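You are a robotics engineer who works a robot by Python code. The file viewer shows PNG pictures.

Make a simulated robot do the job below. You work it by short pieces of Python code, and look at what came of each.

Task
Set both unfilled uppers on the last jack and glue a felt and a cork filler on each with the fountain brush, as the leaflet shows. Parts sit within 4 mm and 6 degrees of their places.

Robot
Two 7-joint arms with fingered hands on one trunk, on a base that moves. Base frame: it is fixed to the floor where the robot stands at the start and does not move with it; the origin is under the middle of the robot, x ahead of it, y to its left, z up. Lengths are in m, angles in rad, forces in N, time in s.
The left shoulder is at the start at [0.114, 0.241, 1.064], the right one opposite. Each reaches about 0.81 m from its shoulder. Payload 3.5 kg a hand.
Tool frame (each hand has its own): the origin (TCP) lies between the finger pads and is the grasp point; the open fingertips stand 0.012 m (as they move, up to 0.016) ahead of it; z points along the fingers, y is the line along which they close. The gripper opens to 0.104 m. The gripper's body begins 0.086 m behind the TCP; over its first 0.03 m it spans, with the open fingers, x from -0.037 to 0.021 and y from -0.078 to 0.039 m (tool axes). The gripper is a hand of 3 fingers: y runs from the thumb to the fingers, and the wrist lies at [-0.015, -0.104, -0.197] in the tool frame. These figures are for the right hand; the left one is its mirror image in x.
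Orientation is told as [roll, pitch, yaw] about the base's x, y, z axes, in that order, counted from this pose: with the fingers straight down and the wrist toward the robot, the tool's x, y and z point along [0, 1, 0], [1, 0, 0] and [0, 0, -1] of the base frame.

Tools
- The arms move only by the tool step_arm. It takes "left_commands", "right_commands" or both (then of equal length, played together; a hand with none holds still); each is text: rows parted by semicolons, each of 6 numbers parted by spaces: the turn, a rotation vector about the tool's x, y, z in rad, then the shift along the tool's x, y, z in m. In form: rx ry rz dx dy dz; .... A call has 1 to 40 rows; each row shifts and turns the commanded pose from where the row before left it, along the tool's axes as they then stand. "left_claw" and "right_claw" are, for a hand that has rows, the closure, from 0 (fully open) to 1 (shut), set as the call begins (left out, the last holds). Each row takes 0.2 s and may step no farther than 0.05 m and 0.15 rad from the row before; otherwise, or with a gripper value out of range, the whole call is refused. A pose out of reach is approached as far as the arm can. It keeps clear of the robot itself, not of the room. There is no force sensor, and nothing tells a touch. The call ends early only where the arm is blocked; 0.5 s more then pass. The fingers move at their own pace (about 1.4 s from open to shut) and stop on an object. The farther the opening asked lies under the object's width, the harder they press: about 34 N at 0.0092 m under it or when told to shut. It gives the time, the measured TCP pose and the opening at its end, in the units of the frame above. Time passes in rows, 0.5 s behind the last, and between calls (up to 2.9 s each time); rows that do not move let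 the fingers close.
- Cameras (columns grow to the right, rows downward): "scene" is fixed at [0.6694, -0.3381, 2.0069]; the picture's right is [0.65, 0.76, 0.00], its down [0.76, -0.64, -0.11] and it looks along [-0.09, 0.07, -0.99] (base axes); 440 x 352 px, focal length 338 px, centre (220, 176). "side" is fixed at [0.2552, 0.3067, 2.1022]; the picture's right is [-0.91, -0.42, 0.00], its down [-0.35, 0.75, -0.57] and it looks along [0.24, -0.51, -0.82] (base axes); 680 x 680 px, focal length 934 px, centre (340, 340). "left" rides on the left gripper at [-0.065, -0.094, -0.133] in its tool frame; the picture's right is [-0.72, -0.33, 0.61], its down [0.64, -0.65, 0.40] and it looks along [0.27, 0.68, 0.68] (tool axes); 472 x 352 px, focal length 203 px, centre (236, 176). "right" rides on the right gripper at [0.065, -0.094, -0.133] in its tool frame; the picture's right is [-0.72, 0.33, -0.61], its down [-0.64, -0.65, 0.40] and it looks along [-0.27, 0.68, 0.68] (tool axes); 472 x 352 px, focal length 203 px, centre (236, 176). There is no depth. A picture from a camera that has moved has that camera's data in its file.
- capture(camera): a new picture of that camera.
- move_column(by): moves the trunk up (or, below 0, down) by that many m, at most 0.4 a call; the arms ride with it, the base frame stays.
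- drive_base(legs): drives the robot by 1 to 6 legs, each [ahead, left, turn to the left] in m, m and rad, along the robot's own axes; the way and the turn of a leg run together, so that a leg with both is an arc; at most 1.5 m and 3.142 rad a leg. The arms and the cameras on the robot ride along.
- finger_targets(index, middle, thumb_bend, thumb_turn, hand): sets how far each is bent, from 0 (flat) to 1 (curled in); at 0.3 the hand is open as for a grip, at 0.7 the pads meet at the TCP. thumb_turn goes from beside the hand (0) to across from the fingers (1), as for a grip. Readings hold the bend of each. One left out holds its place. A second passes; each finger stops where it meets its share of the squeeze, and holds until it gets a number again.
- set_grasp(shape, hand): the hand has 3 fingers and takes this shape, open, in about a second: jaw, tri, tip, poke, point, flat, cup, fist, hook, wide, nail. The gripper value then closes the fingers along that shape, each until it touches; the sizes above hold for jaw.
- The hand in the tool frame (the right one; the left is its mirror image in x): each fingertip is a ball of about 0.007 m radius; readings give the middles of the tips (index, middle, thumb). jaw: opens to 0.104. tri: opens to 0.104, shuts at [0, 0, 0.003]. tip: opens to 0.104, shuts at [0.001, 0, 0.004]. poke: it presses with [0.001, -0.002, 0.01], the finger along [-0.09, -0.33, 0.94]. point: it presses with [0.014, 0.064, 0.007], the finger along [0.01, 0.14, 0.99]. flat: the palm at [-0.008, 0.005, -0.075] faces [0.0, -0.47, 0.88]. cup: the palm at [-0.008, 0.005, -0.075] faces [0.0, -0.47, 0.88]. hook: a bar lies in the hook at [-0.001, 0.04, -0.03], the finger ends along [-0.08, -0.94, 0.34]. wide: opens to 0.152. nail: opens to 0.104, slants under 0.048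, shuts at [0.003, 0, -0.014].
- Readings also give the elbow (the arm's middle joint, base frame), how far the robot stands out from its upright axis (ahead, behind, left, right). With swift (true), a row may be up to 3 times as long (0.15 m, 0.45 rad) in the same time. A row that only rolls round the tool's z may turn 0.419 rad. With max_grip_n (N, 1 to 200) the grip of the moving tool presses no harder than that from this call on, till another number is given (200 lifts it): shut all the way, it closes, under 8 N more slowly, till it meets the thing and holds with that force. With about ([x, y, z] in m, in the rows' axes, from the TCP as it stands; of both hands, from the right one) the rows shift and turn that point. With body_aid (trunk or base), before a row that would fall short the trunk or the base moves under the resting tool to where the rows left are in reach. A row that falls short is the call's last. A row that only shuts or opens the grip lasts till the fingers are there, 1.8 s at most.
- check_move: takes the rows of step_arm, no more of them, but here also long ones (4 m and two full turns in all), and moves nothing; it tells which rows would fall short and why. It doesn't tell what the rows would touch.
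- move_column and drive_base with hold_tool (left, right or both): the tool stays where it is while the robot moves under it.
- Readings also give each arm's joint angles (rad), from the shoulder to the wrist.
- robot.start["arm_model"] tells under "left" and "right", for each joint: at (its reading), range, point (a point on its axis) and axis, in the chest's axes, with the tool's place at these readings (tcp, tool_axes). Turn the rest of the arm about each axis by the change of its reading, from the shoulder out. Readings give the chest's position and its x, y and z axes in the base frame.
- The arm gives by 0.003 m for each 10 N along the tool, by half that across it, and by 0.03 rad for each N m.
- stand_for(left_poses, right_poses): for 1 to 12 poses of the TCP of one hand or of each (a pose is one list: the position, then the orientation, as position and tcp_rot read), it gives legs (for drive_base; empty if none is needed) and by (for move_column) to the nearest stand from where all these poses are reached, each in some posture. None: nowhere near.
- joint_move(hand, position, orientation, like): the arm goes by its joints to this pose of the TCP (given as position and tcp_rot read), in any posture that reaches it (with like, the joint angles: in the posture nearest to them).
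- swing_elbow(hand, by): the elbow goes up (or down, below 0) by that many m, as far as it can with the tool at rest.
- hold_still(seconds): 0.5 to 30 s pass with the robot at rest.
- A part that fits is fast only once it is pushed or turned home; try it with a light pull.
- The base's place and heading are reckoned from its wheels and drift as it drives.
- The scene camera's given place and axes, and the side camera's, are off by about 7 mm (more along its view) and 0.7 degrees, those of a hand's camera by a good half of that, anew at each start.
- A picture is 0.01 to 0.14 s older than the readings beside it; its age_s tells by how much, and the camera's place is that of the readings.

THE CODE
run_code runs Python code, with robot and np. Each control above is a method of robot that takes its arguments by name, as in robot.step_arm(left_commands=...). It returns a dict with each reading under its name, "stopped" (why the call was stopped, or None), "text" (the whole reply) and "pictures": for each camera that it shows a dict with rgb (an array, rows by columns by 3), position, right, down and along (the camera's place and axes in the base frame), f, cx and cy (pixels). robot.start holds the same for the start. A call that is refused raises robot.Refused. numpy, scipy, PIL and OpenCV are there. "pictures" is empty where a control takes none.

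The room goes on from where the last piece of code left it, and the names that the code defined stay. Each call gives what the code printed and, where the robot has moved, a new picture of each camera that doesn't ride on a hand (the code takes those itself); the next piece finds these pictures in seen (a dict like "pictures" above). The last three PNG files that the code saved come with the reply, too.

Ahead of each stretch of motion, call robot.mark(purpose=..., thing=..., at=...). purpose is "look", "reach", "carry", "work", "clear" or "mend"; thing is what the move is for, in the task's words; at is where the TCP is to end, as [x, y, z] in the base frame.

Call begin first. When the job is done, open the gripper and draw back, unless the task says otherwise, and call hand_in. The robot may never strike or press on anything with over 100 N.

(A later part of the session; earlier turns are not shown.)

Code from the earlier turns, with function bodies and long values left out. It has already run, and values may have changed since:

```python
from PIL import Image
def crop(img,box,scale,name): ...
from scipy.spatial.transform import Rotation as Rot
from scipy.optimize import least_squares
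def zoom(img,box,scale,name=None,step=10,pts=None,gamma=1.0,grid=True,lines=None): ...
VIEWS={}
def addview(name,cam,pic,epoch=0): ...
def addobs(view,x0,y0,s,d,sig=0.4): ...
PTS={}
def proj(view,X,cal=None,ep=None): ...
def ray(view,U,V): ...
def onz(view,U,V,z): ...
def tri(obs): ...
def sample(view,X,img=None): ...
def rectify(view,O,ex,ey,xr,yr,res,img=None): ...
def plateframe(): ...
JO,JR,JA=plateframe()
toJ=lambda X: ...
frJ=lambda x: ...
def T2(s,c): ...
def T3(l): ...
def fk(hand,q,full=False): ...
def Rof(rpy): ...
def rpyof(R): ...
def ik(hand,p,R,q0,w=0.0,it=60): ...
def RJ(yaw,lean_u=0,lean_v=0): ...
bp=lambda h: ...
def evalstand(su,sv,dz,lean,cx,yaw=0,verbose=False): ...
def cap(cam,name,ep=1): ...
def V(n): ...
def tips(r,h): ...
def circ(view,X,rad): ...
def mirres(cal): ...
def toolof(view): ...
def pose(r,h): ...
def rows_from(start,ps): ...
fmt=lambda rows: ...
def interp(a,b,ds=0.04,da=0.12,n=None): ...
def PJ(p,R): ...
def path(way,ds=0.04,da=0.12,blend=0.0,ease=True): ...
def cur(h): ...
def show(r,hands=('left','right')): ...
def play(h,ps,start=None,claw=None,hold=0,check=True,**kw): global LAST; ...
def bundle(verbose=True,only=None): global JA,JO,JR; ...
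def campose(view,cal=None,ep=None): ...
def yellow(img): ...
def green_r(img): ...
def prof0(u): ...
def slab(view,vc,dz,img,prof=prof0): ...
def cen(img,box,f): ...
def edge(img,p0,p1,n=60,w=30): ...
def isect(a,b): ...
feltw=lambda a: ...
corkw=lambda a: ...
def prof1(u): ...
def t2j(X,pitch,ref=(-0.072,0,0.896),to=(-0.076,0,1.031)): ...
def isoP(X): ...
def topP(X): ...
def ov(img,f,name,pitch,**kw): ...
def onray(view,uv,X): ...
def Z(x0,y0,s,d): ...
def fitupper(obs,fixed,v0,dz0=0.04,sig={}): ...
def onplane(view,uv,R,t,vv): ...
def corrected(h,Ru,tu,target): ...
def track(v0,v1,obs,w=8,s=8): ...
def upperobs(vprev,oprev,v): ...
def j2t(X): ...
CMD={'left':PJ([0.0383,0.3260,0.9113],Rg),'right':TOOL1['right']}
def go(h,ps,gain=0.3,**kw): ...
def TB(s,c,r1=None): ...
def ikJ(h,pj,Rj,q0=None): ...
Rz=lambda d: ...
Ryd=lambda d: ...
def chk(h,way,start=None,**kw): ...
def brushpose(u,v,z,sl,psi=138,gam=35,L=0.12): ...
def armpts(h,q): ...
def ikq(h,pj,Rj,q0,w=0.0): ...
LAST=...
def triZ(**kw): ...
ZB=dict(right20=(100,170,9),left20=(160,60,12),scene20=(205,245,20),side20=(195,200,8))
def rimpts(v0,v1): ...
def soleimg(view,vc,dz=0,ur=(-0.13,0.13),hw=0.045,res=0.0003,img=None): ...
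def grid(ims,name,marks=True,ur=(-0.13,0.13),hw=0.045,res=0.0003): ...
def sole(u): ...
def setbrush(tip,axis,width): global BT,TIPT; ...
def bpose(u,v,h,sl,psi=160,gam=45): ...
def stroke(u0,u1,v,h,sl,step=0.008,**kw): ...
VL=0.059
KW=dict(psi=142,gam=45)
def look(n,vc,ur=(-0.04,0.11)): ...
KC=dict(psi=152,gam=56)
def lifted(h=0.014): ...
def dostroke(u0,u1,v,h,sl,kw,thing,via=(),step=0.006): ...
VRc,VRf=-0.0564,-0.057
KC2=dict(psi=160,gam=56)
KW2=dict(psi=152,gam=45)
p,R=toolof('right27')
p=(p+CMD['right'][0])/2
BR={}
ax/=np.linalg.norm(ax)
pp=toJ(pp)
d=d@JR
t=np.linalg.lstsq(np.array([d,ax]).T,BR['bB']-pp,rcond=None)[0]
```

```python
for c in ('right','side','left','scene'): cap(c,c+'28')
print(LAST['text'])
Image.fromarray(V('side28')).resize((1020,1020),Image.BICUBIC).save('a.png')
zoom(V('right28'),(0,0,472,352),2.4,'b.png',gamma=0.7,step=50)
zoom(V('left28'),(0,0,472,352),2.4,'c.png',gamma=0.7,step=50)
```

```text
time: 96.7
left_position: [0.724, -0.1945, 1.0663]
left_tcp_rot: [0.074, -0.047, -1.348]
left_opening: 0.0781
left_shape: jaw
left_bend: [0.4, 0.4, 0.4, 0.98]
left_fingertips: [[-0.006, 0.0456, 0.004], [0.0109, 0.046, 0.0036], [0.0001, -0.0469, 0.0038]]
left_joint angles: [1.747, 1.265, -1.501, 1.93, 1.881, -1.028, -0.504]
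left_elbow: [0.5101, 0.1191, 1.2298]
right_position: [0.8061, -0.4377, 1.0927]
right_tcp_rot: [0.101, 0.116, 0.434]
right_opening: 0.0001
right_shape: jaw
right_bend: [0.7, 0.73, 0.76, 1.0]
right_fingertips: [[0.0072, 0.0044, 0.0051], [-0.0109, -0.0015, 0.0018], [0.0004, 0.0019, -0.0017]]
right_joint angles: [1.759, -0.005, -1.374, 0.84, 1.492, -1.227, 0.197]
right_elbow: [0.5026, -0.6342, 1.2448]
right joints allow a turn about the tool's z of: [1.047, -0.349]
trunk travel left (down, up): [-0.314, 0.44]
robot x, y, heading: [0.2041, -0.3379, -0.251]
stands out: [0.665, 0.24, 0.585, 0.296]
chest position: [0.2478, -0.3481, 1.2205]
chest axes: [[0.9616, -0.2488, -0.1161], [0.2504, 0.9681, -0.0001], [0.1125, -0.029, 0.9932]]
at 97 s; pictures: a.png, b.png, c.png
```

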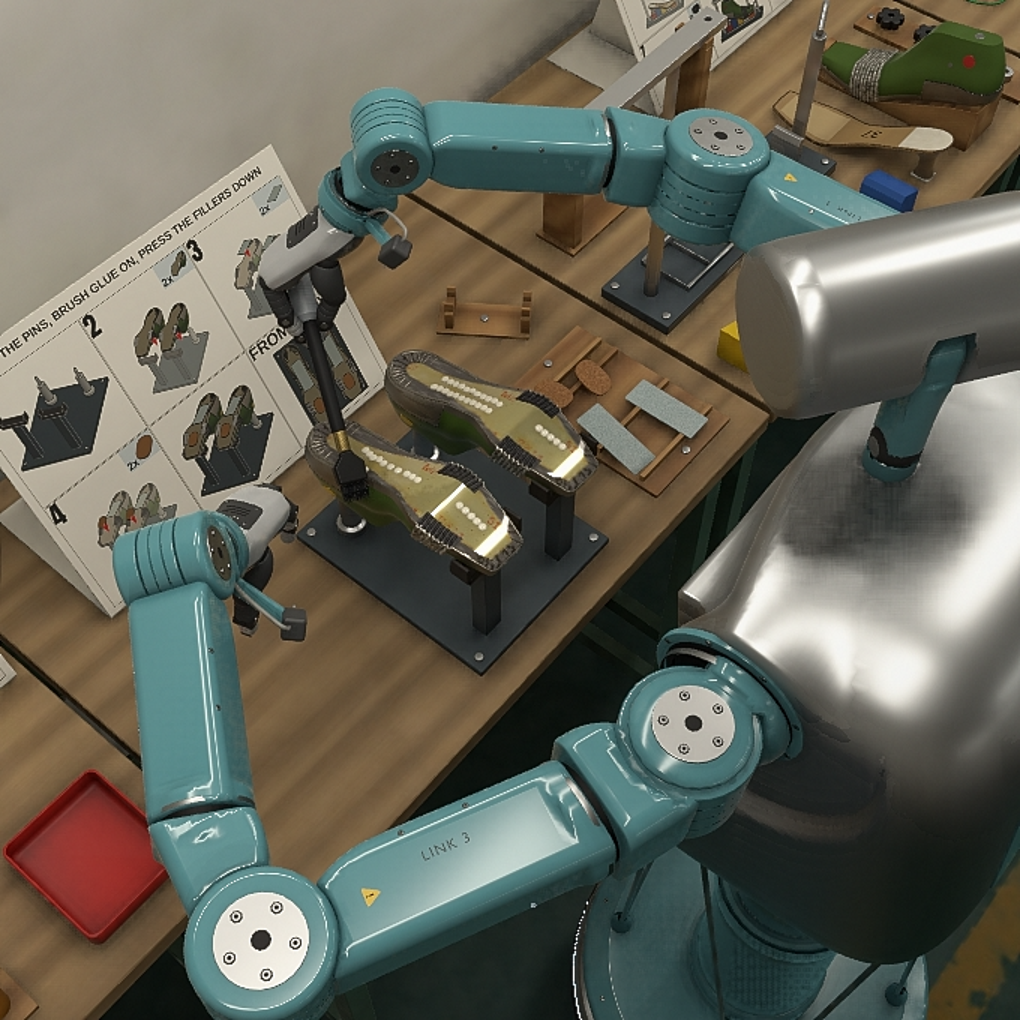

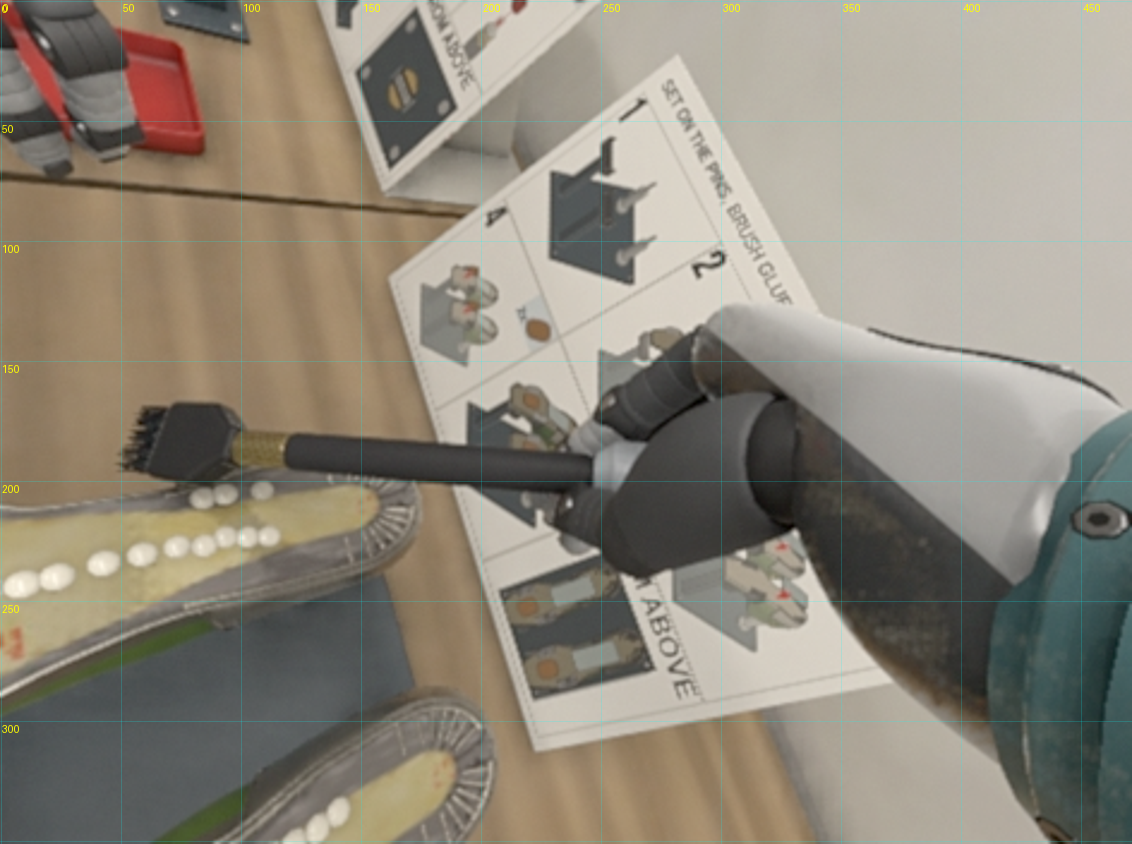

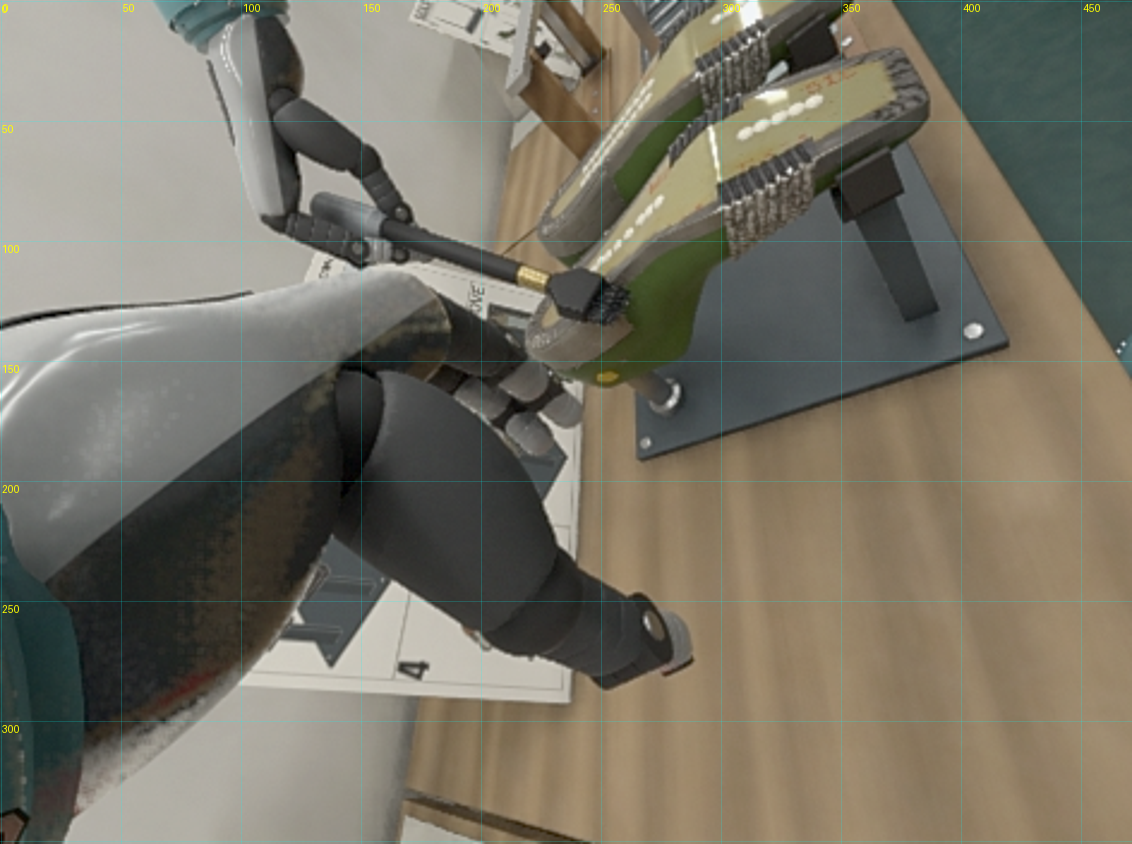

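```python
print(TIPT,BT,KW,KW2,KC,KC2)
ZB['right28']=(40,140,5); zoom(V('right28'),(40,140,280,240),5,'a.png',gamma=0.6)
ZB['left28']=(120,60,8); zoom(V('left28'),(120,60,275,150),8,'b.png',gamma=0.6)
ZB['side28']=(180,190,7); zoom(V('side28'),(180,190,290,345),7,'c.png',gamma=0.6)
```

```text
[ 0.0755 -0.0187  0.0865] [[ 0.5913078  -0.22487027  0.7744601 ]
 [-0.16959991 -0.97353537 -0.15318208]
 [ 0.7884104  -0.04077061 -0.61379704]] {'psi': 142, 'gam': 45} {'psi': 152, 'gam': 45} {'psi': 152, 'gam': 56} {'psi': 160, 'gam': 56}
at 97 s; pictures: a.png, b.png, c.png
```

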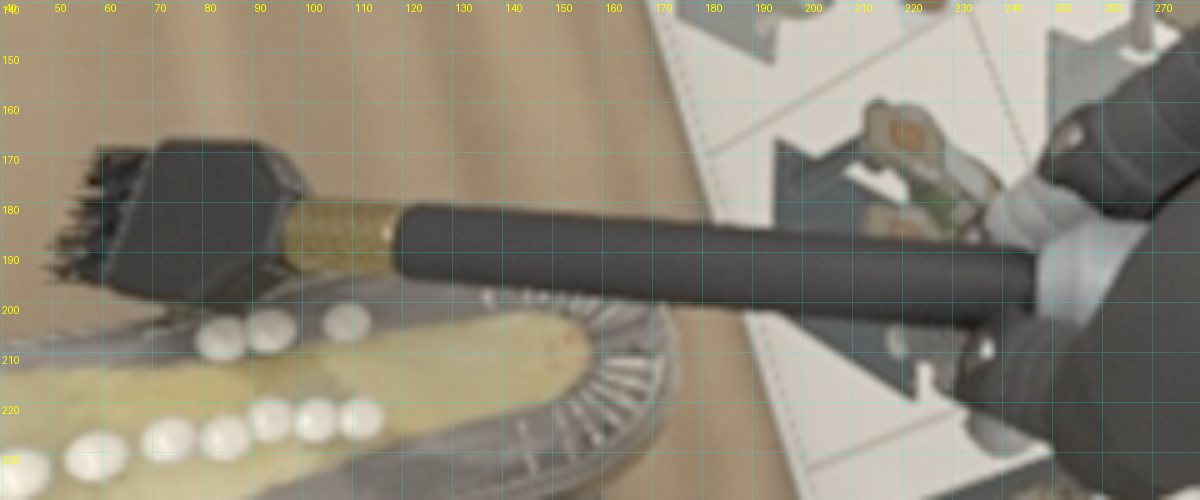

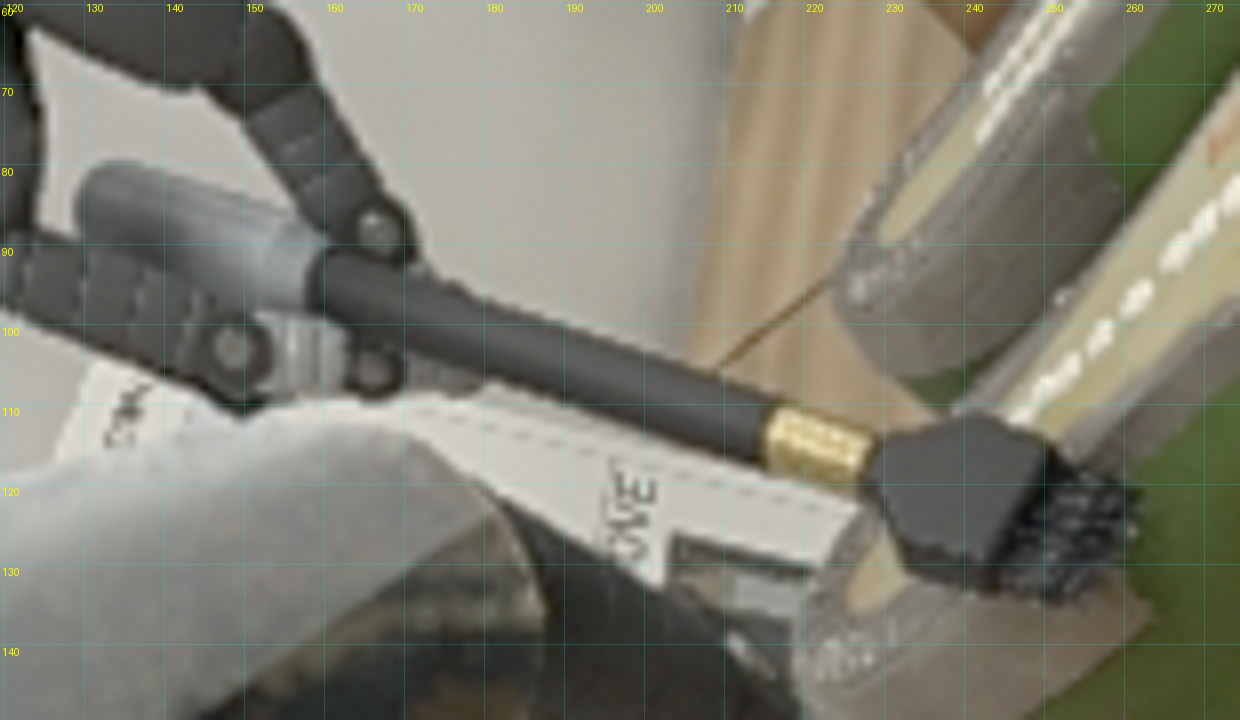

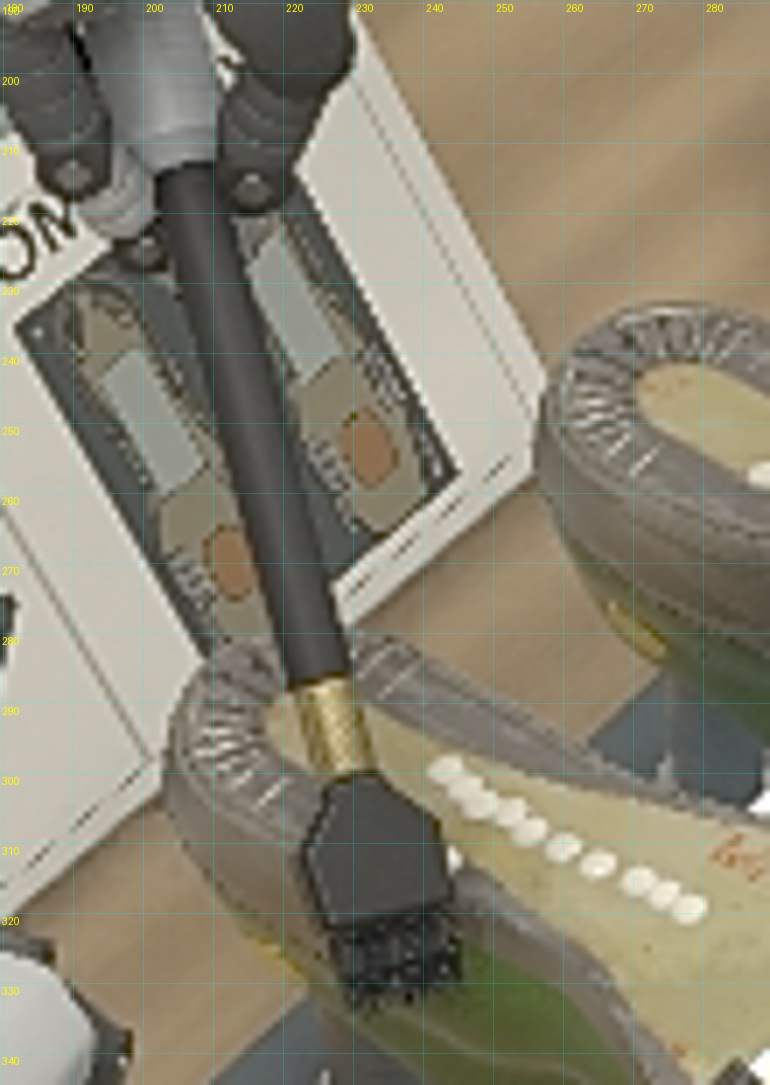

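```python
HA,r1=triZ(right28=(402,240),left28=(775,432),side28=(319,686))
HS,r2=triZ(right28=(1040,289),left28=(322,281),side28=(186,176))
HT,r3=triZ(right28=(70,215),left28=(1090,545),side28=(403,992))
C1,r4=triZ(right28=(158,143),left28=(992,565),side28=(329,928))
C2,r5=triZ(right28=(108,279),left28=(1048,452),side28=(450,898))
for n,X,r in(('HA',HA,r1),('HS',HS,r2),('HT',HT,r3),('C1',C1,r4),('C2',C2,r5)): print(n,X.round(4),r)
d=(HA-HS); print(np.linalg.norm(d)); d/=np.linalg.norm(d); print(d,np.degrees(np.arctan2(d[1],d[0])),np.degrees(np.arcsin(-d[2])))
w=C1-C2; print(w,np.linalg.norm(w),w@d)
print('tip off axis',(HT-HA)-((HT-HA)@d)*d,(HT-HA)@d)
print([j['range'] for j in robot.start['arm_model']['left']['joints']] if 'joints' in robot.start['arm_model']['left'] else robot.start['arm_model']['left'])
```

```text
HA [0.0675 0.0732 1.0572] [ 0.91 -1.28  1.61 -0.51  1.32 -0.31]
HS [0.1451 0.0252 1.1152] [-0.12 -0.57  1.2   0.01  0.15 -1.18]
HT [0.0228 0.1012 1.0225] [ 1.17 -1.59  2.46 -1.19  0.9  -0.77]
C1 [0.0368 0.1066 1.0348] [ 0.72 -0.74  0.56 -0.72  0.78  0.47]
C2 [0.0266 0.0842 1.0313] [ 0.66 -0.68  1.29 -1.22 -0.03  0.06]
0.10811386447468055
[-0.71774536  0.44418081 -0.53623223] 148.24846979785758 32.427516928287694
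[0.01017137 0.02245193 0.00354001] 0.02490135860489031 0.0007739963240747464
tip off axis [ 5.88235341e-04 -4.68485564e-05 -8.26157753e-04] 0.06318599959259563
{'at': [2.82272, -0.23649, -1.13743, 0.3906, 1.37462, -2.0101, 0.65677], 'range': [[-1.15192, 2.96706], [-0.40143, 2.56563], [-2.56563, 2.56563], [0.03491, 2.51327], [-2.86234, 2.86234], [-2.00713, 2.00713], [-3.00197, 3.00197]], 'point': [[0.02, 0.1735, 0.0], [0.02, 0.2405, 0.0], [0.0476, 0.2193, 0.0835], [0.0986, 0.1445, 0.2764], [0.1236, 0.1162, 0.362], [0.1434, 0.0116, 0.5186], [0.1868, 0.0116, 0.4848]], 'axis': [[0.0, -1.0, 0.0], [-0.9496, 0.0, 0.3136], [-0.3048, 0.2343, -0.9231], [0.8309, -0.4082, -0.378], [-0.1047, 0.5525, -0.8269], [-0.374, -0.7923, -0.4821], [-0.7895, -0.0008, 0.6138]], 'slides': [False, False, False, False, False, False, False], 'tcp': [0.2958, -0.0034, 0.3554], 'tool_axes': [[-0.001, 1.0, 0.0], [0.9653, 0.0009, 0.2611], [0.2611, 0.0003, -0.9653]]}
at 97 s; pictures: none, as the robot has not moved
```

```python
dB=d.copy(); wB=w-dB*(w@dB); wB/=np.linalg.norm(wB)
HTc=HA+dB*0.0635
def lgrasp(s,roll,lean,zt=0.003):
    "left grip s m behind the brass; J pose"
    y=-np.cross([0,0,1],-dB); y/=np.linalg.norm(y)
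    if y[1]>0: y=-y
    x=-dB; z=np.cross(x,y); R=np.array([x,y,z]).T
    R=R@Rot.from_euler('x',roll,degrees=True).as_matrix()@Rot.from_euler('y',lean,degrees=True).as_matrix()
    G=HA-dB*s
    return G-R@np.array([0.002,0,zt]),R
qL=np.array(LAST['left_joint angles']); qR=np.array(LAST['right_joint angles'])
def toJp(P): return toJ(P[0]),JR.T@P[1]
def follow(h,q,way):
    out=[]
    for a,b in zip(way[:-1],way[1:]):
        for p,R in interp(a,b,0.02,0.08):
            q,e,mg=ikq(h,p,R,q,0.05)
        out.append((np.round(q,2),round(e,4),round(mg,2)))
    return out
L0=toJp(cur('left'))
OLD=(TIPT.copy(),BT.copy())
for roll in(-20,0,20):
  for lean in(0,15,-15):
    p,R=lgrasp(0.02,roll,lean)
    setbrush(R.T@(HTc-p),R.T@dB,R.T@wB)
    if (BT.T@np.array([0,0,1]))[2]>0: setbrush(R.T@(HTc-p),R.T@dB,-R.T@wB)
    way=[L0,(p,R)]+[toJp(bpose(*a,psi=180,gam=g)) for a,g in(((-0.005,0.065,0,12.5),40),((0.068,0.065,0,12.5),40),((-0.088,0.065,0,-11),50),((-0.088,-0.05,0,-11),50))]
    print(roll,lean,'z',R[:,2].round(2),'wrist',(p+R@[0.015,-0.104,-0.197]).round(3))
    for o in follow('left',qL,way): print('   ',o)
```

```text
-20 0 z [ 0.25 -0.56 -0.79] wrist [0.109 0.243 1.204]
    (array([ 1.25,  0.48, -0.74,  1.17,  2.  , -1.58, -1.82]), np.float64(0.0), np.float64(0.43))
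    (array([ 0.82,  0.63, -0.42,  1.82,  1.73, -1.12, -1.41]), np.float64(0.0), np.float64(0.69))
    (array([ 0.96,  0.47, -0.43,  1.43,  1.72, -1.21, -1.63]), np.float64(0.0), np.float64(0.8))
    (array([ 0.5 ,  0.76, -0.24,  2.28,  1.64, -0.99, -1.35]), np.float64(0.0), np.float64(0.23))
    (array([ 0.77,  0.56, -0.68,  2.28,  1.18, -0.89, -0.98]), np.float64(0.0), np.float64(0.24))
-20 15 z [ 0.43 -0.65 -0.63] wrist [0.073 0.264 1.173]
    (array([ 1.01,  0.5 , -0.5 ,  1.39,  1.92, -1.45, -1.92]), np.float64(0.0), np.float64(0.55))
    (array([ 0.59,  0.56, -0.26,  1.97,  1.59, -0.98, -1.56]), np.float64(0.0), np.float64(0.55))
    (array([ 0.75,  0.43, -0.29,  1.61,  1.63, -1.05, -1.77]), np.float64(0.0), np.float64(0.83))
    (array([ 0.25,  0.65, -0.11,  2.36,  1.54, -0.85, -1.6 ]), np.float64(0.0), np.float64(0.15))
    (array([ 0.51,  0.48, -0.58,  2.36,  0.96, -0.77, -1.19]), np.float64(0.0), np.float64(0.16))
-20 -15 z [ 0.05 -0.42 -0.9 ] wrist [0.149 0.214 1.223]
    (array([ 1.46,  0.36, -0.97,  0.84,  2.07, -1.76, -1.8 ]), np.float64(0.0), np.float64(0.25))
    (array([ 1.05,  0.63, -0.59,  1.61,  1.87, -1.28, -1.33]), np.float64(0.0), np.float64(0.73))
    (array([ 1.18,  0.44, -0.6 ,  1.15,  1.83, -1.39, -1.56]), np.float64(0.0), np.float64(0.61))
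    (array([ 0.77,  0.81, -0.42,  2.13,  1.79, -1.13, -1.21]), np.float64(0.0), np.float64(0.38))
    (array([ 1.01,  0.58, -0.78,  2.12,  1.46, -0.99, -0.91]), np.float64(0.0), np.float64(0.39))
0 0 z [ 0.46 -0.28 -0.84] wrist [0.055 0.203 1.244]
    (array([ 1.34,  0.63, -0.95,  1.53,  1.8 , -1.32, -1.53]), np.float64(0.0), np.float64(0.68))
    (array([ 1.17,  0.83, -0.89,  2.01,  1.39, -0.93, -0.88]), np.float64(0.0), np.float64(0.5))
    (array([ 1.2 ,  0.67, -0.89,  1.67,  1.47, -0.95, -1.13]), np.float64(0.0), np.float64(0.84))
    (array([ 1.02,  1.04, -0.84,  2.49,  1.06, -0.85, -0.58]), np.float64(0.0), np.float64(0.03))
    (array([ 1.21,  0.58, -1.1 ,  2.39,  0.7 , -1.1 , -0.28]), np.float64(0.0), np.float64(0.12))
0 15 z [ 0.63 -0.39 -0.68] wrist [0.019 0.226 1.213]
    (array([ 1.11,  0.69, -0.76,  1.71,  1.71, -1.16, -1.66]), np.float64(0.0), np.float64(0.8))
    (array([ 0.91,  0.83, -0.74,  2.17,  1.07, -0.81, -0.89]), np.float64(0.0), np.float64(0.34))
    (array([ 1.02,  0.72, -0.82,  1.84,  1.23, -0.73, -1.14]), np.float64(0.0), np.float64(0.67))
    (array([ 0.66,  1.01, -0.66,  2.51,  0.66, -0.75, -0.63]), np.float64(0.0399), np.float64(0.0))
    (array([ 0.86,  0.5 , -0.98,  2.48,  0.33, -1.12, -0.52]), np.float64(0.0), np.float64(0.03))
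0 -15 z [ 0.25 -0.16 -0.95] wrist [0.096 0.178 1.263]
    (array([ 1.52,  0.5 , -1.12,  1.26,  1.91, -1.5 , -1.47]), np.float64(0.0), np.float64(0.51))
    (array([ 1.32,  0.75, -0.96,  1.8 ,  1.65, -1.11, -0.9 ]), np.float64(0.0), np.float64(0.71))
    (array([ 1.34,  0.57, -0.93,  1.42,  1.65, -1.18, -1.15]), np.float64(0.0), np.float64(0.83))
    (array([ 1.22,  0.98, -0.92,  2.32,  1.43, -0.98, -0.63]), np.float64(0.0), np.float64(0.19))
    (array([ 1.41,  0.6 , -1.16,  2.23,  1.1 , -1.05, -0.27]), np.float64(0.0), np.float64(0.28))
20 0 z [ 0.61  0.03 -0.79] wrist [0.005 0.147 1.264]
    (array([ 1.55,  0.67, -1.24,  1.76,  1.51, -1.2 , -1.15]), np.float64(0.0), np.float64(0.76))
    (array([ 1.53,  0.75, -1.25,  2.08,  1.08, -1.14, -0.39]), np.float64(0.0), np.float64(0.43))
    (array([ 1.49,  0.64, -1.24,  1.76,  1.12, -1.04, -0.62]), np.float64(0.0), np.float64(0.75))
    (array([ 1.53,  0.85, -1.31,  2.51,  0.78, -1.28, -0.05]), np.float64(0.0178), np.float64(0.0))
    (array([ 1.76,  0.39, -1.55,  2.34,  0.7 , -1.38,  0.25]), np.float64(0.0), np.float64(0.18))
20 15 z [ 0.77 -0.09 -0.63] wrist [-0.031  0.17   1.233]
    (array([ 1.38,  0.78, -1.15,  1.94,  1.34, -1.01, -1.23]), np.float64(0.0), np.float64(0.57))
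    (array([ 1.31,  0.78, -1.15,  2.24,  0.71, -1.14, -0.41]), np.float64(0.0), np.float64(0.27))
    (array([ 1.32,  0.69, -1.17,  1.94,  0.76, -0.97, -0.59]), np.float64(0.0), np.float64(0.58))
    (array([ 1.23,  0.85, -1.23,  2.51,  0.35, -1.36, -0.2 ]), np.float64(0.077), np.float64(0.0))
    (array([ 1.49,  0.35, -1.51,  2.43,  0.29, -1.58,  0.04]), np.float64(0.0), np.float64(0.09))
20 -15 z [ 0.4   0.14 -0.9 ] wrist [0.048 0.124 1.283]
    (array([ 1.66,  0.53, -1.33,  1.51,  1.68, -1.36, -1.12]), np.float64(0.0), np.float64(0.64))
    (array([ 1.63,  0.69, -1.29,  1.87,  1.41, -1.18, -0.46]), np.float64(0.0), np.float64(0.64))
    (array([ 1.58,  0.55, -1.26,  1.52,  1.42, -1.16, -0.7 ]), np.float64(0.0), np.float64(0.85))
    (array([ 1.65,  0.84, -1.31,  2.39,  1.15, -1.22, -0.08]), np.float64(0.0), np.float64(0.13))
    (array([ 1.79,  0.42, -1.47,  2.19,  1.04, -1.26,  0.19]), np.float64(0.0), np.float64(0.32))
at 97 s; pictures: none, as the robot has not moved
```

```python
pG,RG=lgrasp(0.019,0,0,0.0028)
zG=RG[:,2]
CMD['left']=CMD.get('left',cur('left')); print(toJp(CMD['left'])[0],toJp(cur('left'))[0])
from scipy.spatial.transform import Slerp
def mixR(A,B,t): return A@Rot.from_rotvec(Rot.from_matrix(A.T@B).as_rotvec()*t).as_matrix()
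way=[CMD['left'],PJ(np.array([0.02,0.155,1.125]),mixR(L0[1],RG,0.6)),PJ(pG-0.062*zG,RG),PJ(pG-0.026*zG,RG)]
ps=path(way,0.03,0.12,0.02)
print(len(ps))
robot.mark(purpose='mend',thing='fountain brush',at=list(frJ(pG)))
r=go('left',ps,claw=0.55)
for c in ('right','side','left'): cap(c,c+'29')
line=[frJ(HA+dB*s) for s in (-0.108,0,0.0635)]
zoom(V('left29'),(136,76,436,352),4,'a.png',gamma=0.6,step=20,lines=[proj('left29',line)-0.5])
zoom(V('side29'),(120,150,340,400),4.5,'b.png',gamma=0.7,step=20,lines=[proj('side29',line)-0.5])
zoom(V('right29'),(0,80,300,300),4,'c.png',gamma=0.6,step=20,lines=[proj('right29',line)-0.5])
```

```text
[0.00142127 0.23392394 1.06922   ] [0.0021222  0.23364035 1.0663    ]
12
stopped None t 99.7
left J [0.0661 0.0756 1.0882] rpyJ [  32.4   -0.2 -121.6] open 0.0468 q [1.627, 0.764, -1.335, 1.592, 2.08, -1.127, -1.576] elbow [-0.166  0.394  1.212]
[0.2041, -0.3379, -0.251] [0.2475, -0.348, 1.2209]
err J mm [-0.5  1.8 -2.5] deg [-0.15  0.09  0.11]
at 100 s; pictures: scene, side, a.png, b.png, c.png
```

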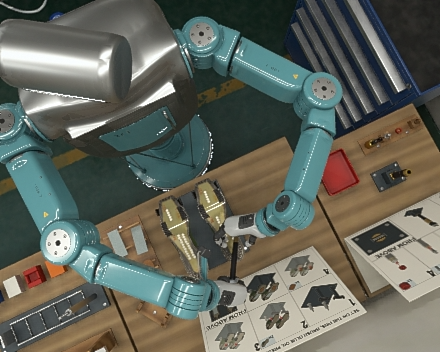

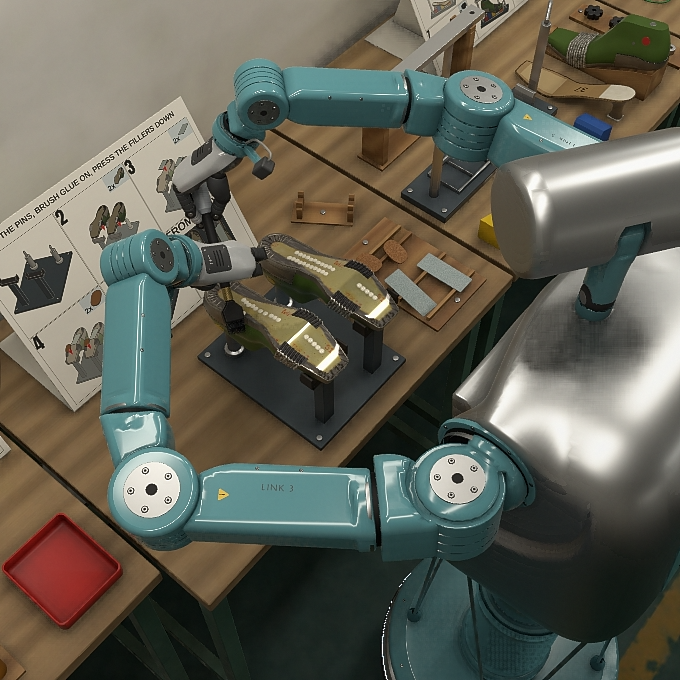

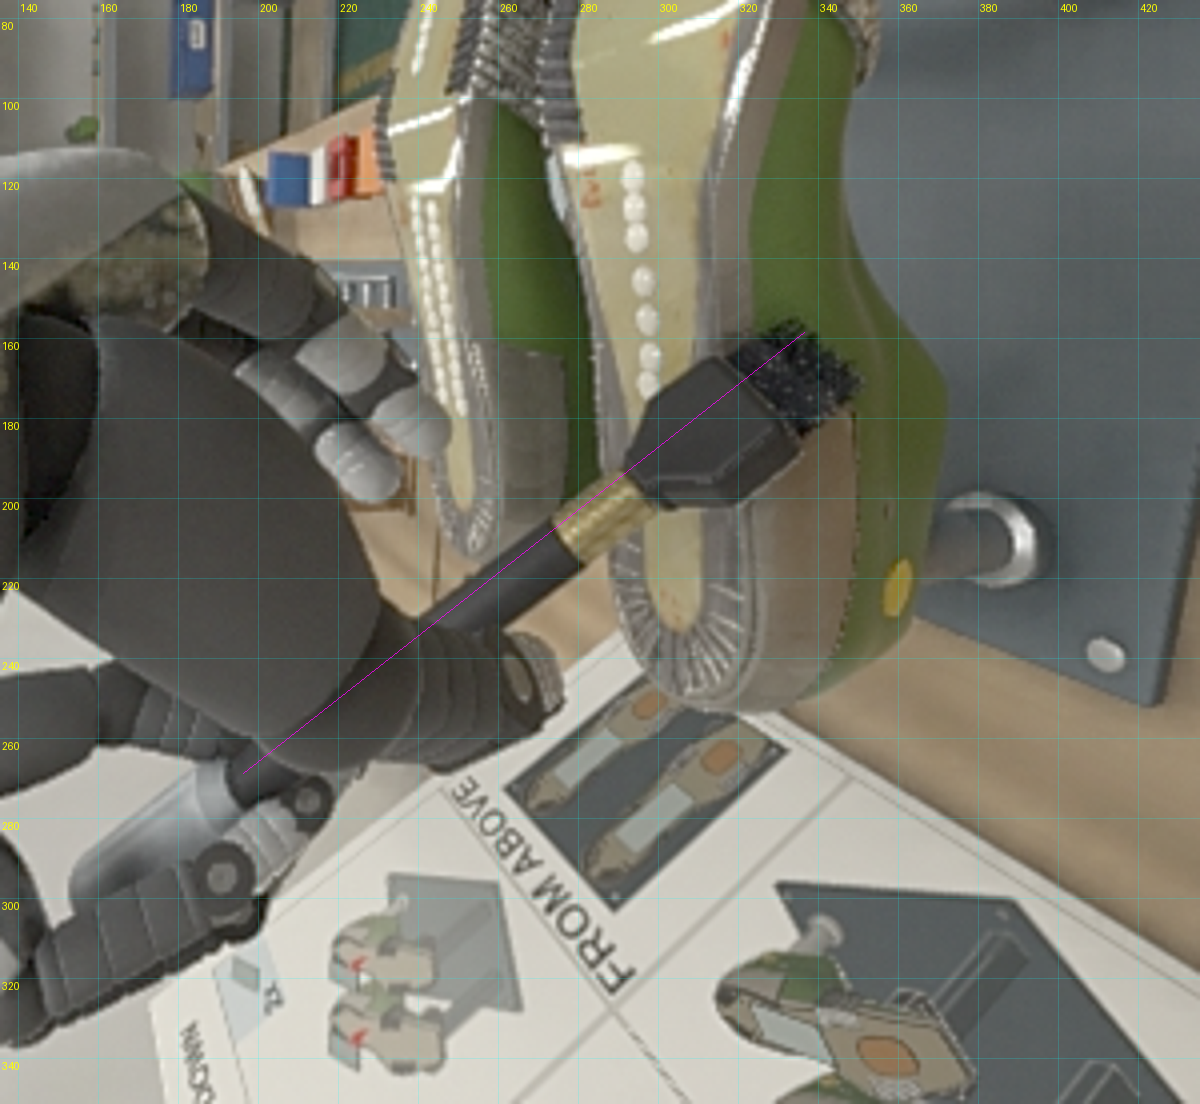

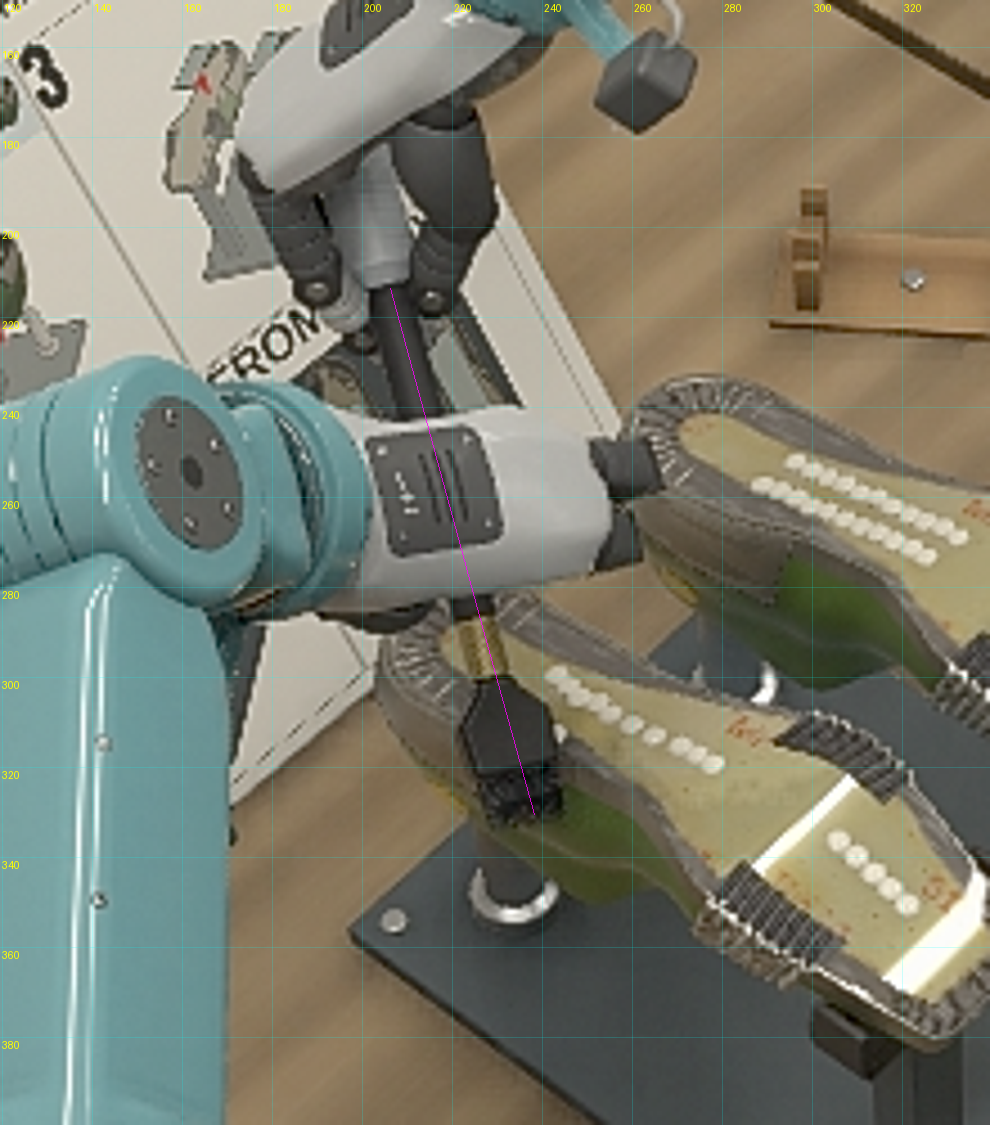

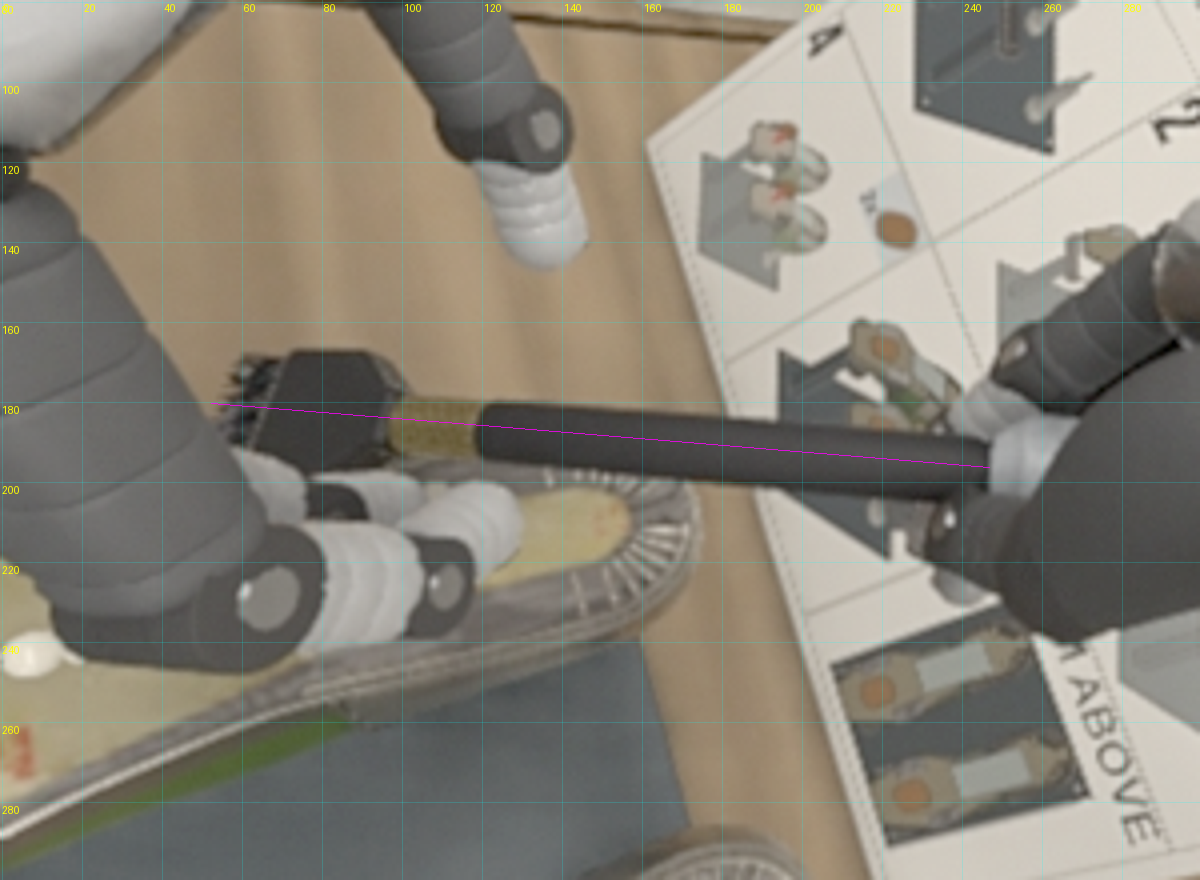

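```python
pp={k:proj('left29',X) for k,X in PTS.items()}
vis={k:p for k,p in pp.items() if 0<p[0]<472 and 0<p[1]<352 and (np.array(PTS[k])-campose('left29')[0])@campose('left29')[1][:,2]>0}
for k,p in vis.items(): print(k,p.round(1),toJ(PTS[k]).round(3))
zoom(V('left29'),(236,0,472,352),3.4,'a.png',gamma=0.7,step=20,pts=[p-0.5 for p in vis.values()])
ZB['left29']=(180,140,6); zoom(V('left29'),(180,140,380,300),6,'b.png',gamma=0.6)
```

```text
cFL [422.4 251.2] [0.129 0.105 0.859]
cFR [301.1 203.9] [ 0.13  -0.103  0.859]
cNL [469.5  16.1] [-0.13   0.104  0.859]
cNR [314.5  75.3] [-0.129 -0.104  0.859]
fA1 [276.5 100.3] [-0.102 -0.223  0.86 ]
fA2 [285.3  98.8] [-0.1   -0.19   0.858]
fA3 [274.4 136.9] [-0.011 -0.196  0.876]
fA4 [266.  135.6] [-0.015 -0.231  0.877]
fB1 [258.6  97.9] [-0.12  -0.297  0.868]
fB2 [265.6  95.4] [-0.121 -0.263  0.867]
fB3 [263.1 130.6] [-0.029 -0.262  0.868]
fB4 [256.  130.9] [-0.03  -0.297  0.869]
pinL [337.9 214.6] [0.089 0.059 0.956]
pinR [278.4 192.5] [ 0.09  -0.057  0.956]
sFL [411.3 238.3] [0.117 0.094 0.863]
sFR [303.5 199.1] [ 0.116 -0.093  0.863]
sNL [450.1  33.4] [-0.117  0.093  0.863]
sNR [316.5  79.9] [-0.117 -0.093  0.863]
shL [355.3 212.6] [0.089 0.06  0.926]
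shR [292.6 191.9] [ 0.09  -0.057  0.926]
tFL [281.4 176.8] [ 0.084 -0.182  0.855]
tNL [289.7  83. ] [-0.134 -0.183  0.855]
tsF [264.8 168.8] [ 0.073 -0.252  0.859]
tsN [270.5  94.2] [-0.122 -0.252  0.859]
LBR [293.2 230.9] [ 0.199 -0.123  0.855]
LTR [172.6 325.4] [ 0.348 -0.123  1.117]
bs [261.1 204.5] [ 0.177 -0.259  0.858]
kRi [ 39.4 114.8] [-0.033 -0.461  1.394]
kRm [ 42.8 115.8] [-0.032 -0.477  1.393]
bA [255.7 221.2] [ 0.213 -0.232  0.889]
bH [257.5 228.3] [ 0.229 -0.22   0.889]
fr [194.6 199.6] [ 0.189 -0.397  1.016]
jLh [305.1 232.5] [0.105 0.058 1.005]
jLpLh [311.6  71.1] [-0.048  0.08   1.039]
jLpLt [322.9  21.5] [-0.088  0.078  1.031]
jLpRh [281.9 110. ] [-0.023  0.039  1.035]
jLpRt [282.8  67.2] [-0.065  0.035  1.035]
jLtR [307.1   6.5] [-0.12   0.045  1.021]
jRh [251.9 202.6] [ 0.104 -0.058  1.006]
jRpLh [246.8  99.1] [-0.046 -0.036  1.038]
jRpLt [253.2  67.7] [-0.087 -0.037  1.031]
jRpRh [234.8 120.2] [-0.023 -0.077  1.036]
jRpRt [235.6  91.9] [-0.065 -0.08   1.035]
jRtL [259.3  46. ] [-0.118 -0.041  1.022]
jRtR [250.5  53.9] [-0.119 -0.07   1.019]
at 100 s; pictures: a.png, b.png
```

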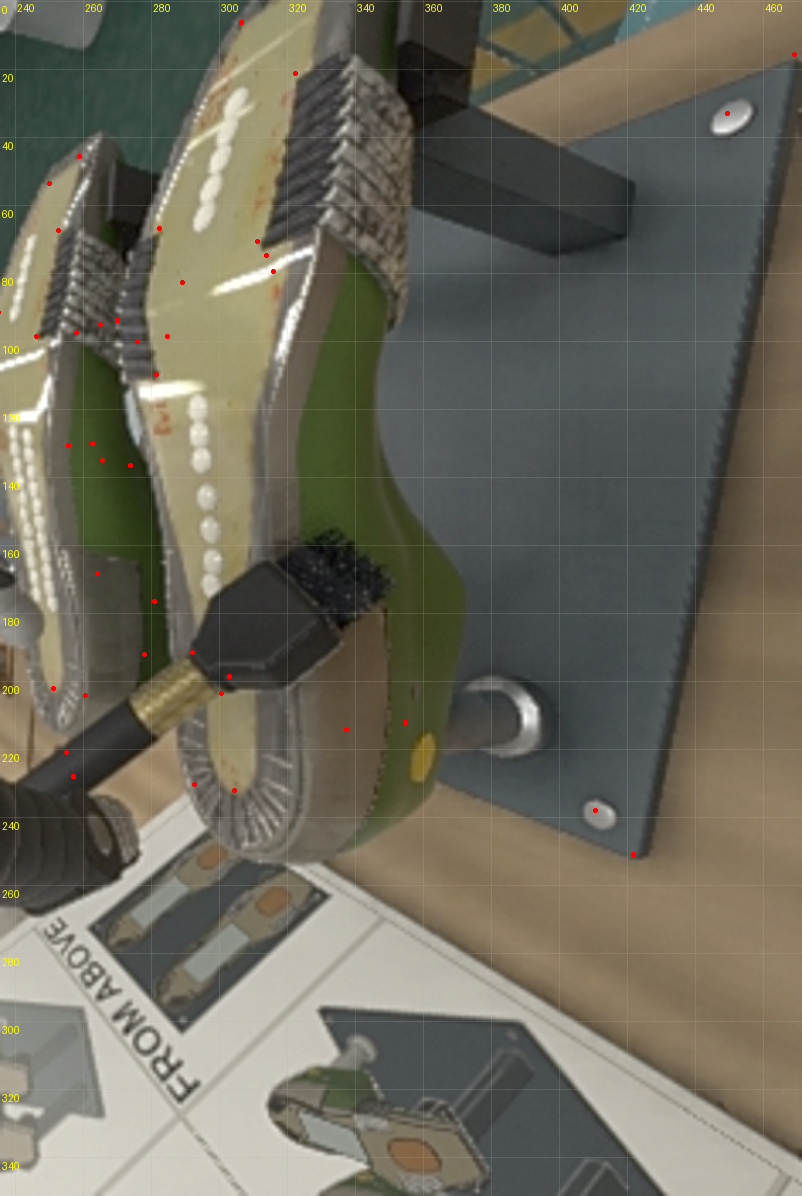

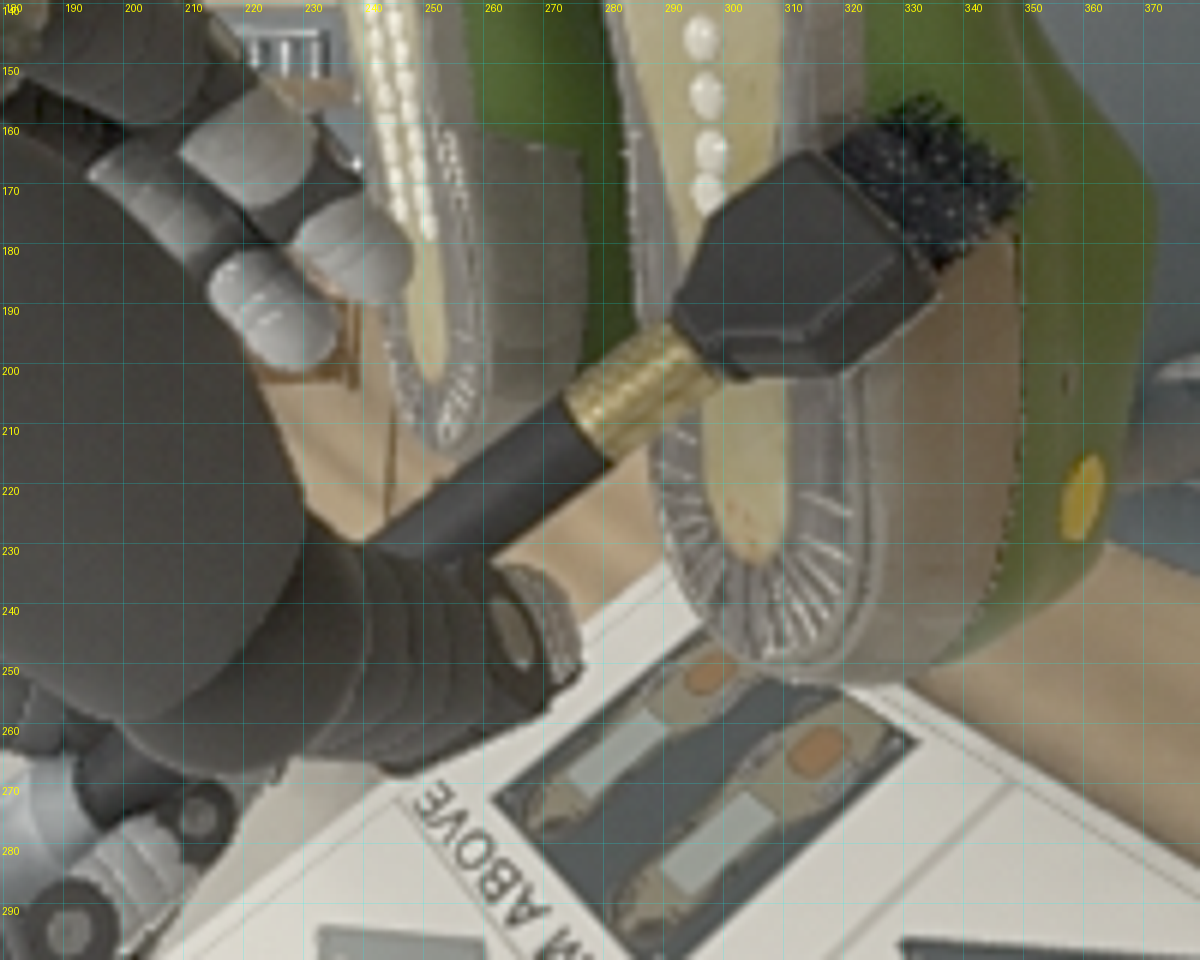

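```python
st={'sFL':(236+599/3.4,815/3.4),'sNL':(236+731/3.4,116.5/3.4),'jLh':(180+752/6,140+565/6),'jRh':(180+433/6,140+385/6)}
def fitn(view,st,sp=0.0012,sr=0.003):
    VIEWS[view]['n']=np.zeros(6)
    def f(x):
        VIEWS[view]['n']=x
        return np.concatenate([(proj(view,PTS[k])-uv)/0.5 for k,uv in st.items()]+[x[:3]/sp,x[3:]/sr])
    r=least_squares(f,np.zeros(6),x_scale=0.001); VIEWS[view]['n']=r.x
    print('shift J mm',(r.x[:3]@JR*1000).round(1),'deg',np.degrees(r.x[3:]@JR).round(2),(r.fun[:-6]*0.5).round(1))
fitn('left29',st)
o={'HA':np.array([180+319/7*1.0,190+686/7]),'head':np.array([180+390/7,190+915/7]),'sh':np.array([180+186/7,190+176/7])}
t=track('side28','side29',o,w=5,s=4); print({k:(t[k]-o[k]).round(2) for k in o})
o2={'HA':np.array([40+402/5,140+240/5]),'head':np.array([40+200/5,140+160/5]),'sh':np.array([40+1040/5,140+289/5])}
t2=track('right28','right29',o2,w=7,s=4); print({k:(t2[k]-o2[k]).round(2) for k in o2})
HA2,r=tri([('left29',180+589/6,140+429/6),('side29',*t['HA']),('right29',*t2['HA'])]); HA2=toJ(HA2); print(HA2,HA2-HA,r)
HS2,r=tri([('left29',180+112/6,140+793/6),('side29',*t['sh']),('right29',*t2['sh'])]); HS2=toJ(HS2); print(HS2,HS2-HS,r)
pl,Rl=toJp(cur('left')); n=VIEWS['left29']['n']
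pl2=pl+n[:3]@JR; print('hand',pl2,toJp(CMD['left'])[0],toJp(ps[-1])[0])
print('in tool',(HA2-pl2)@Rl,(HS2-pl2)@Rl)
```

```text
shift J mm [-1.  -0.8 -0.4] deg [-0.06  0.03 -0.09] [-0.   0.1 -0.1  0.1  0.2 -0.  -0.1 -0.5]
{'HA': array([-0.4,  0. ]), 'head': array([-0.2, -0.4]), 'sh': array([ 0. , -0.2])}
{'HA': array([ 0.2, -0.4]), 'head': array([ 0.4, -0.6]), 'sh': array([0., 0.])}
[0.06891779 0.07353828 1.05557171] [ 0.00137225  0.00031719 -0.00165453] [ 0.38 -1.73  0.97  0.05  1.66 -1.16]
[0.14684713 0.02480471 1.11288294] [ 0.00170337 -0.00039427 -0.00231744] [ 0.14 -0.16 -0.33 -0.6  -0.25 -0.02]
hand [0.06511078 0.07481936 1.08781549] [0.06646327 0.0743347  1.08991599] [0.06661502 0.07379695 1.09065141]
in tool [-0.01398667 -0.00100351  0.02931147] [ 0.09432346 -0.00023046  0.03022756]
at 100 s; pictures: none, as the robot has not moved
```

```python
p0,R0=CMD['left']
tgt=(p0+R0@np.array([0.003,-0.001,0.0272]),R0)
robot.mark(purpose='mend',thing='fountain brush',at=list(tgt[0]))
go('left',interp(CMD['left'],tgt,n=3),gain=0.0)
r=go('left',[],hold=1,claw=1.0,max_grip_n=20)
print(r['left_fingertips'],r['left_bend'],r['right_fingertips'])
for c in ('right','side','left'): cap(c,c+'30')
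zoom(V('left30'),(136,76,436,352),4,'a.png',gamma=0.6,step=20)
zoom(V('side30'),(120,150,340,400),4.5,'b.png',gamma=0.7,step=20)
zoom(V('right30'),(0,80,300,300),4,'c.png',gamma=0.6,step=20)
```

```text
stopped None t 100.8
left J [0.0811 0.0674 1.0669] rpyJ [  32.4   -0.2 -121.6] open 0.0468 q [1.587, 0.714, -1.34, 1.522, 2.059, -1.112, -1.621] elbow [-0.157  0.38   1.2  ]
[0.2041, -0.3379, -0.251] [0.2476, -0.3481, 1.2209]
err J mm [-0.5  1.2 -1.7] deg [  24.39  -33.31 -131.76]
stopped None t 103.1
left J [0.0807 0.0673 1.0667] rpyJ [ 3.240e+01 -1.000e-01 -1.216e+02] open 0.0067 q [1.587, 0.714, -1.34, 1.524, 2.059, -1.112, -1.62] elbow [-0.156  0.383  1.198]
[0.2041, -0.3379, -0.251] [0.2476, -0.3481, 1.2209]
[[-0.0031, 0.0081, 0.0039], [0.0105, 0.0086, 0.0037], [0.0008, -0.015, 0.003]] [0.69, 0.68, 0.64, 1.0] [[0.0068, 0.0046, 0.0032], [-0.0106, -0.0027, 0.0021], [0.0002, 0.0023, 0.0004]]
at 103 s; pictures: scene, side, a.png, b.png, c.png
```

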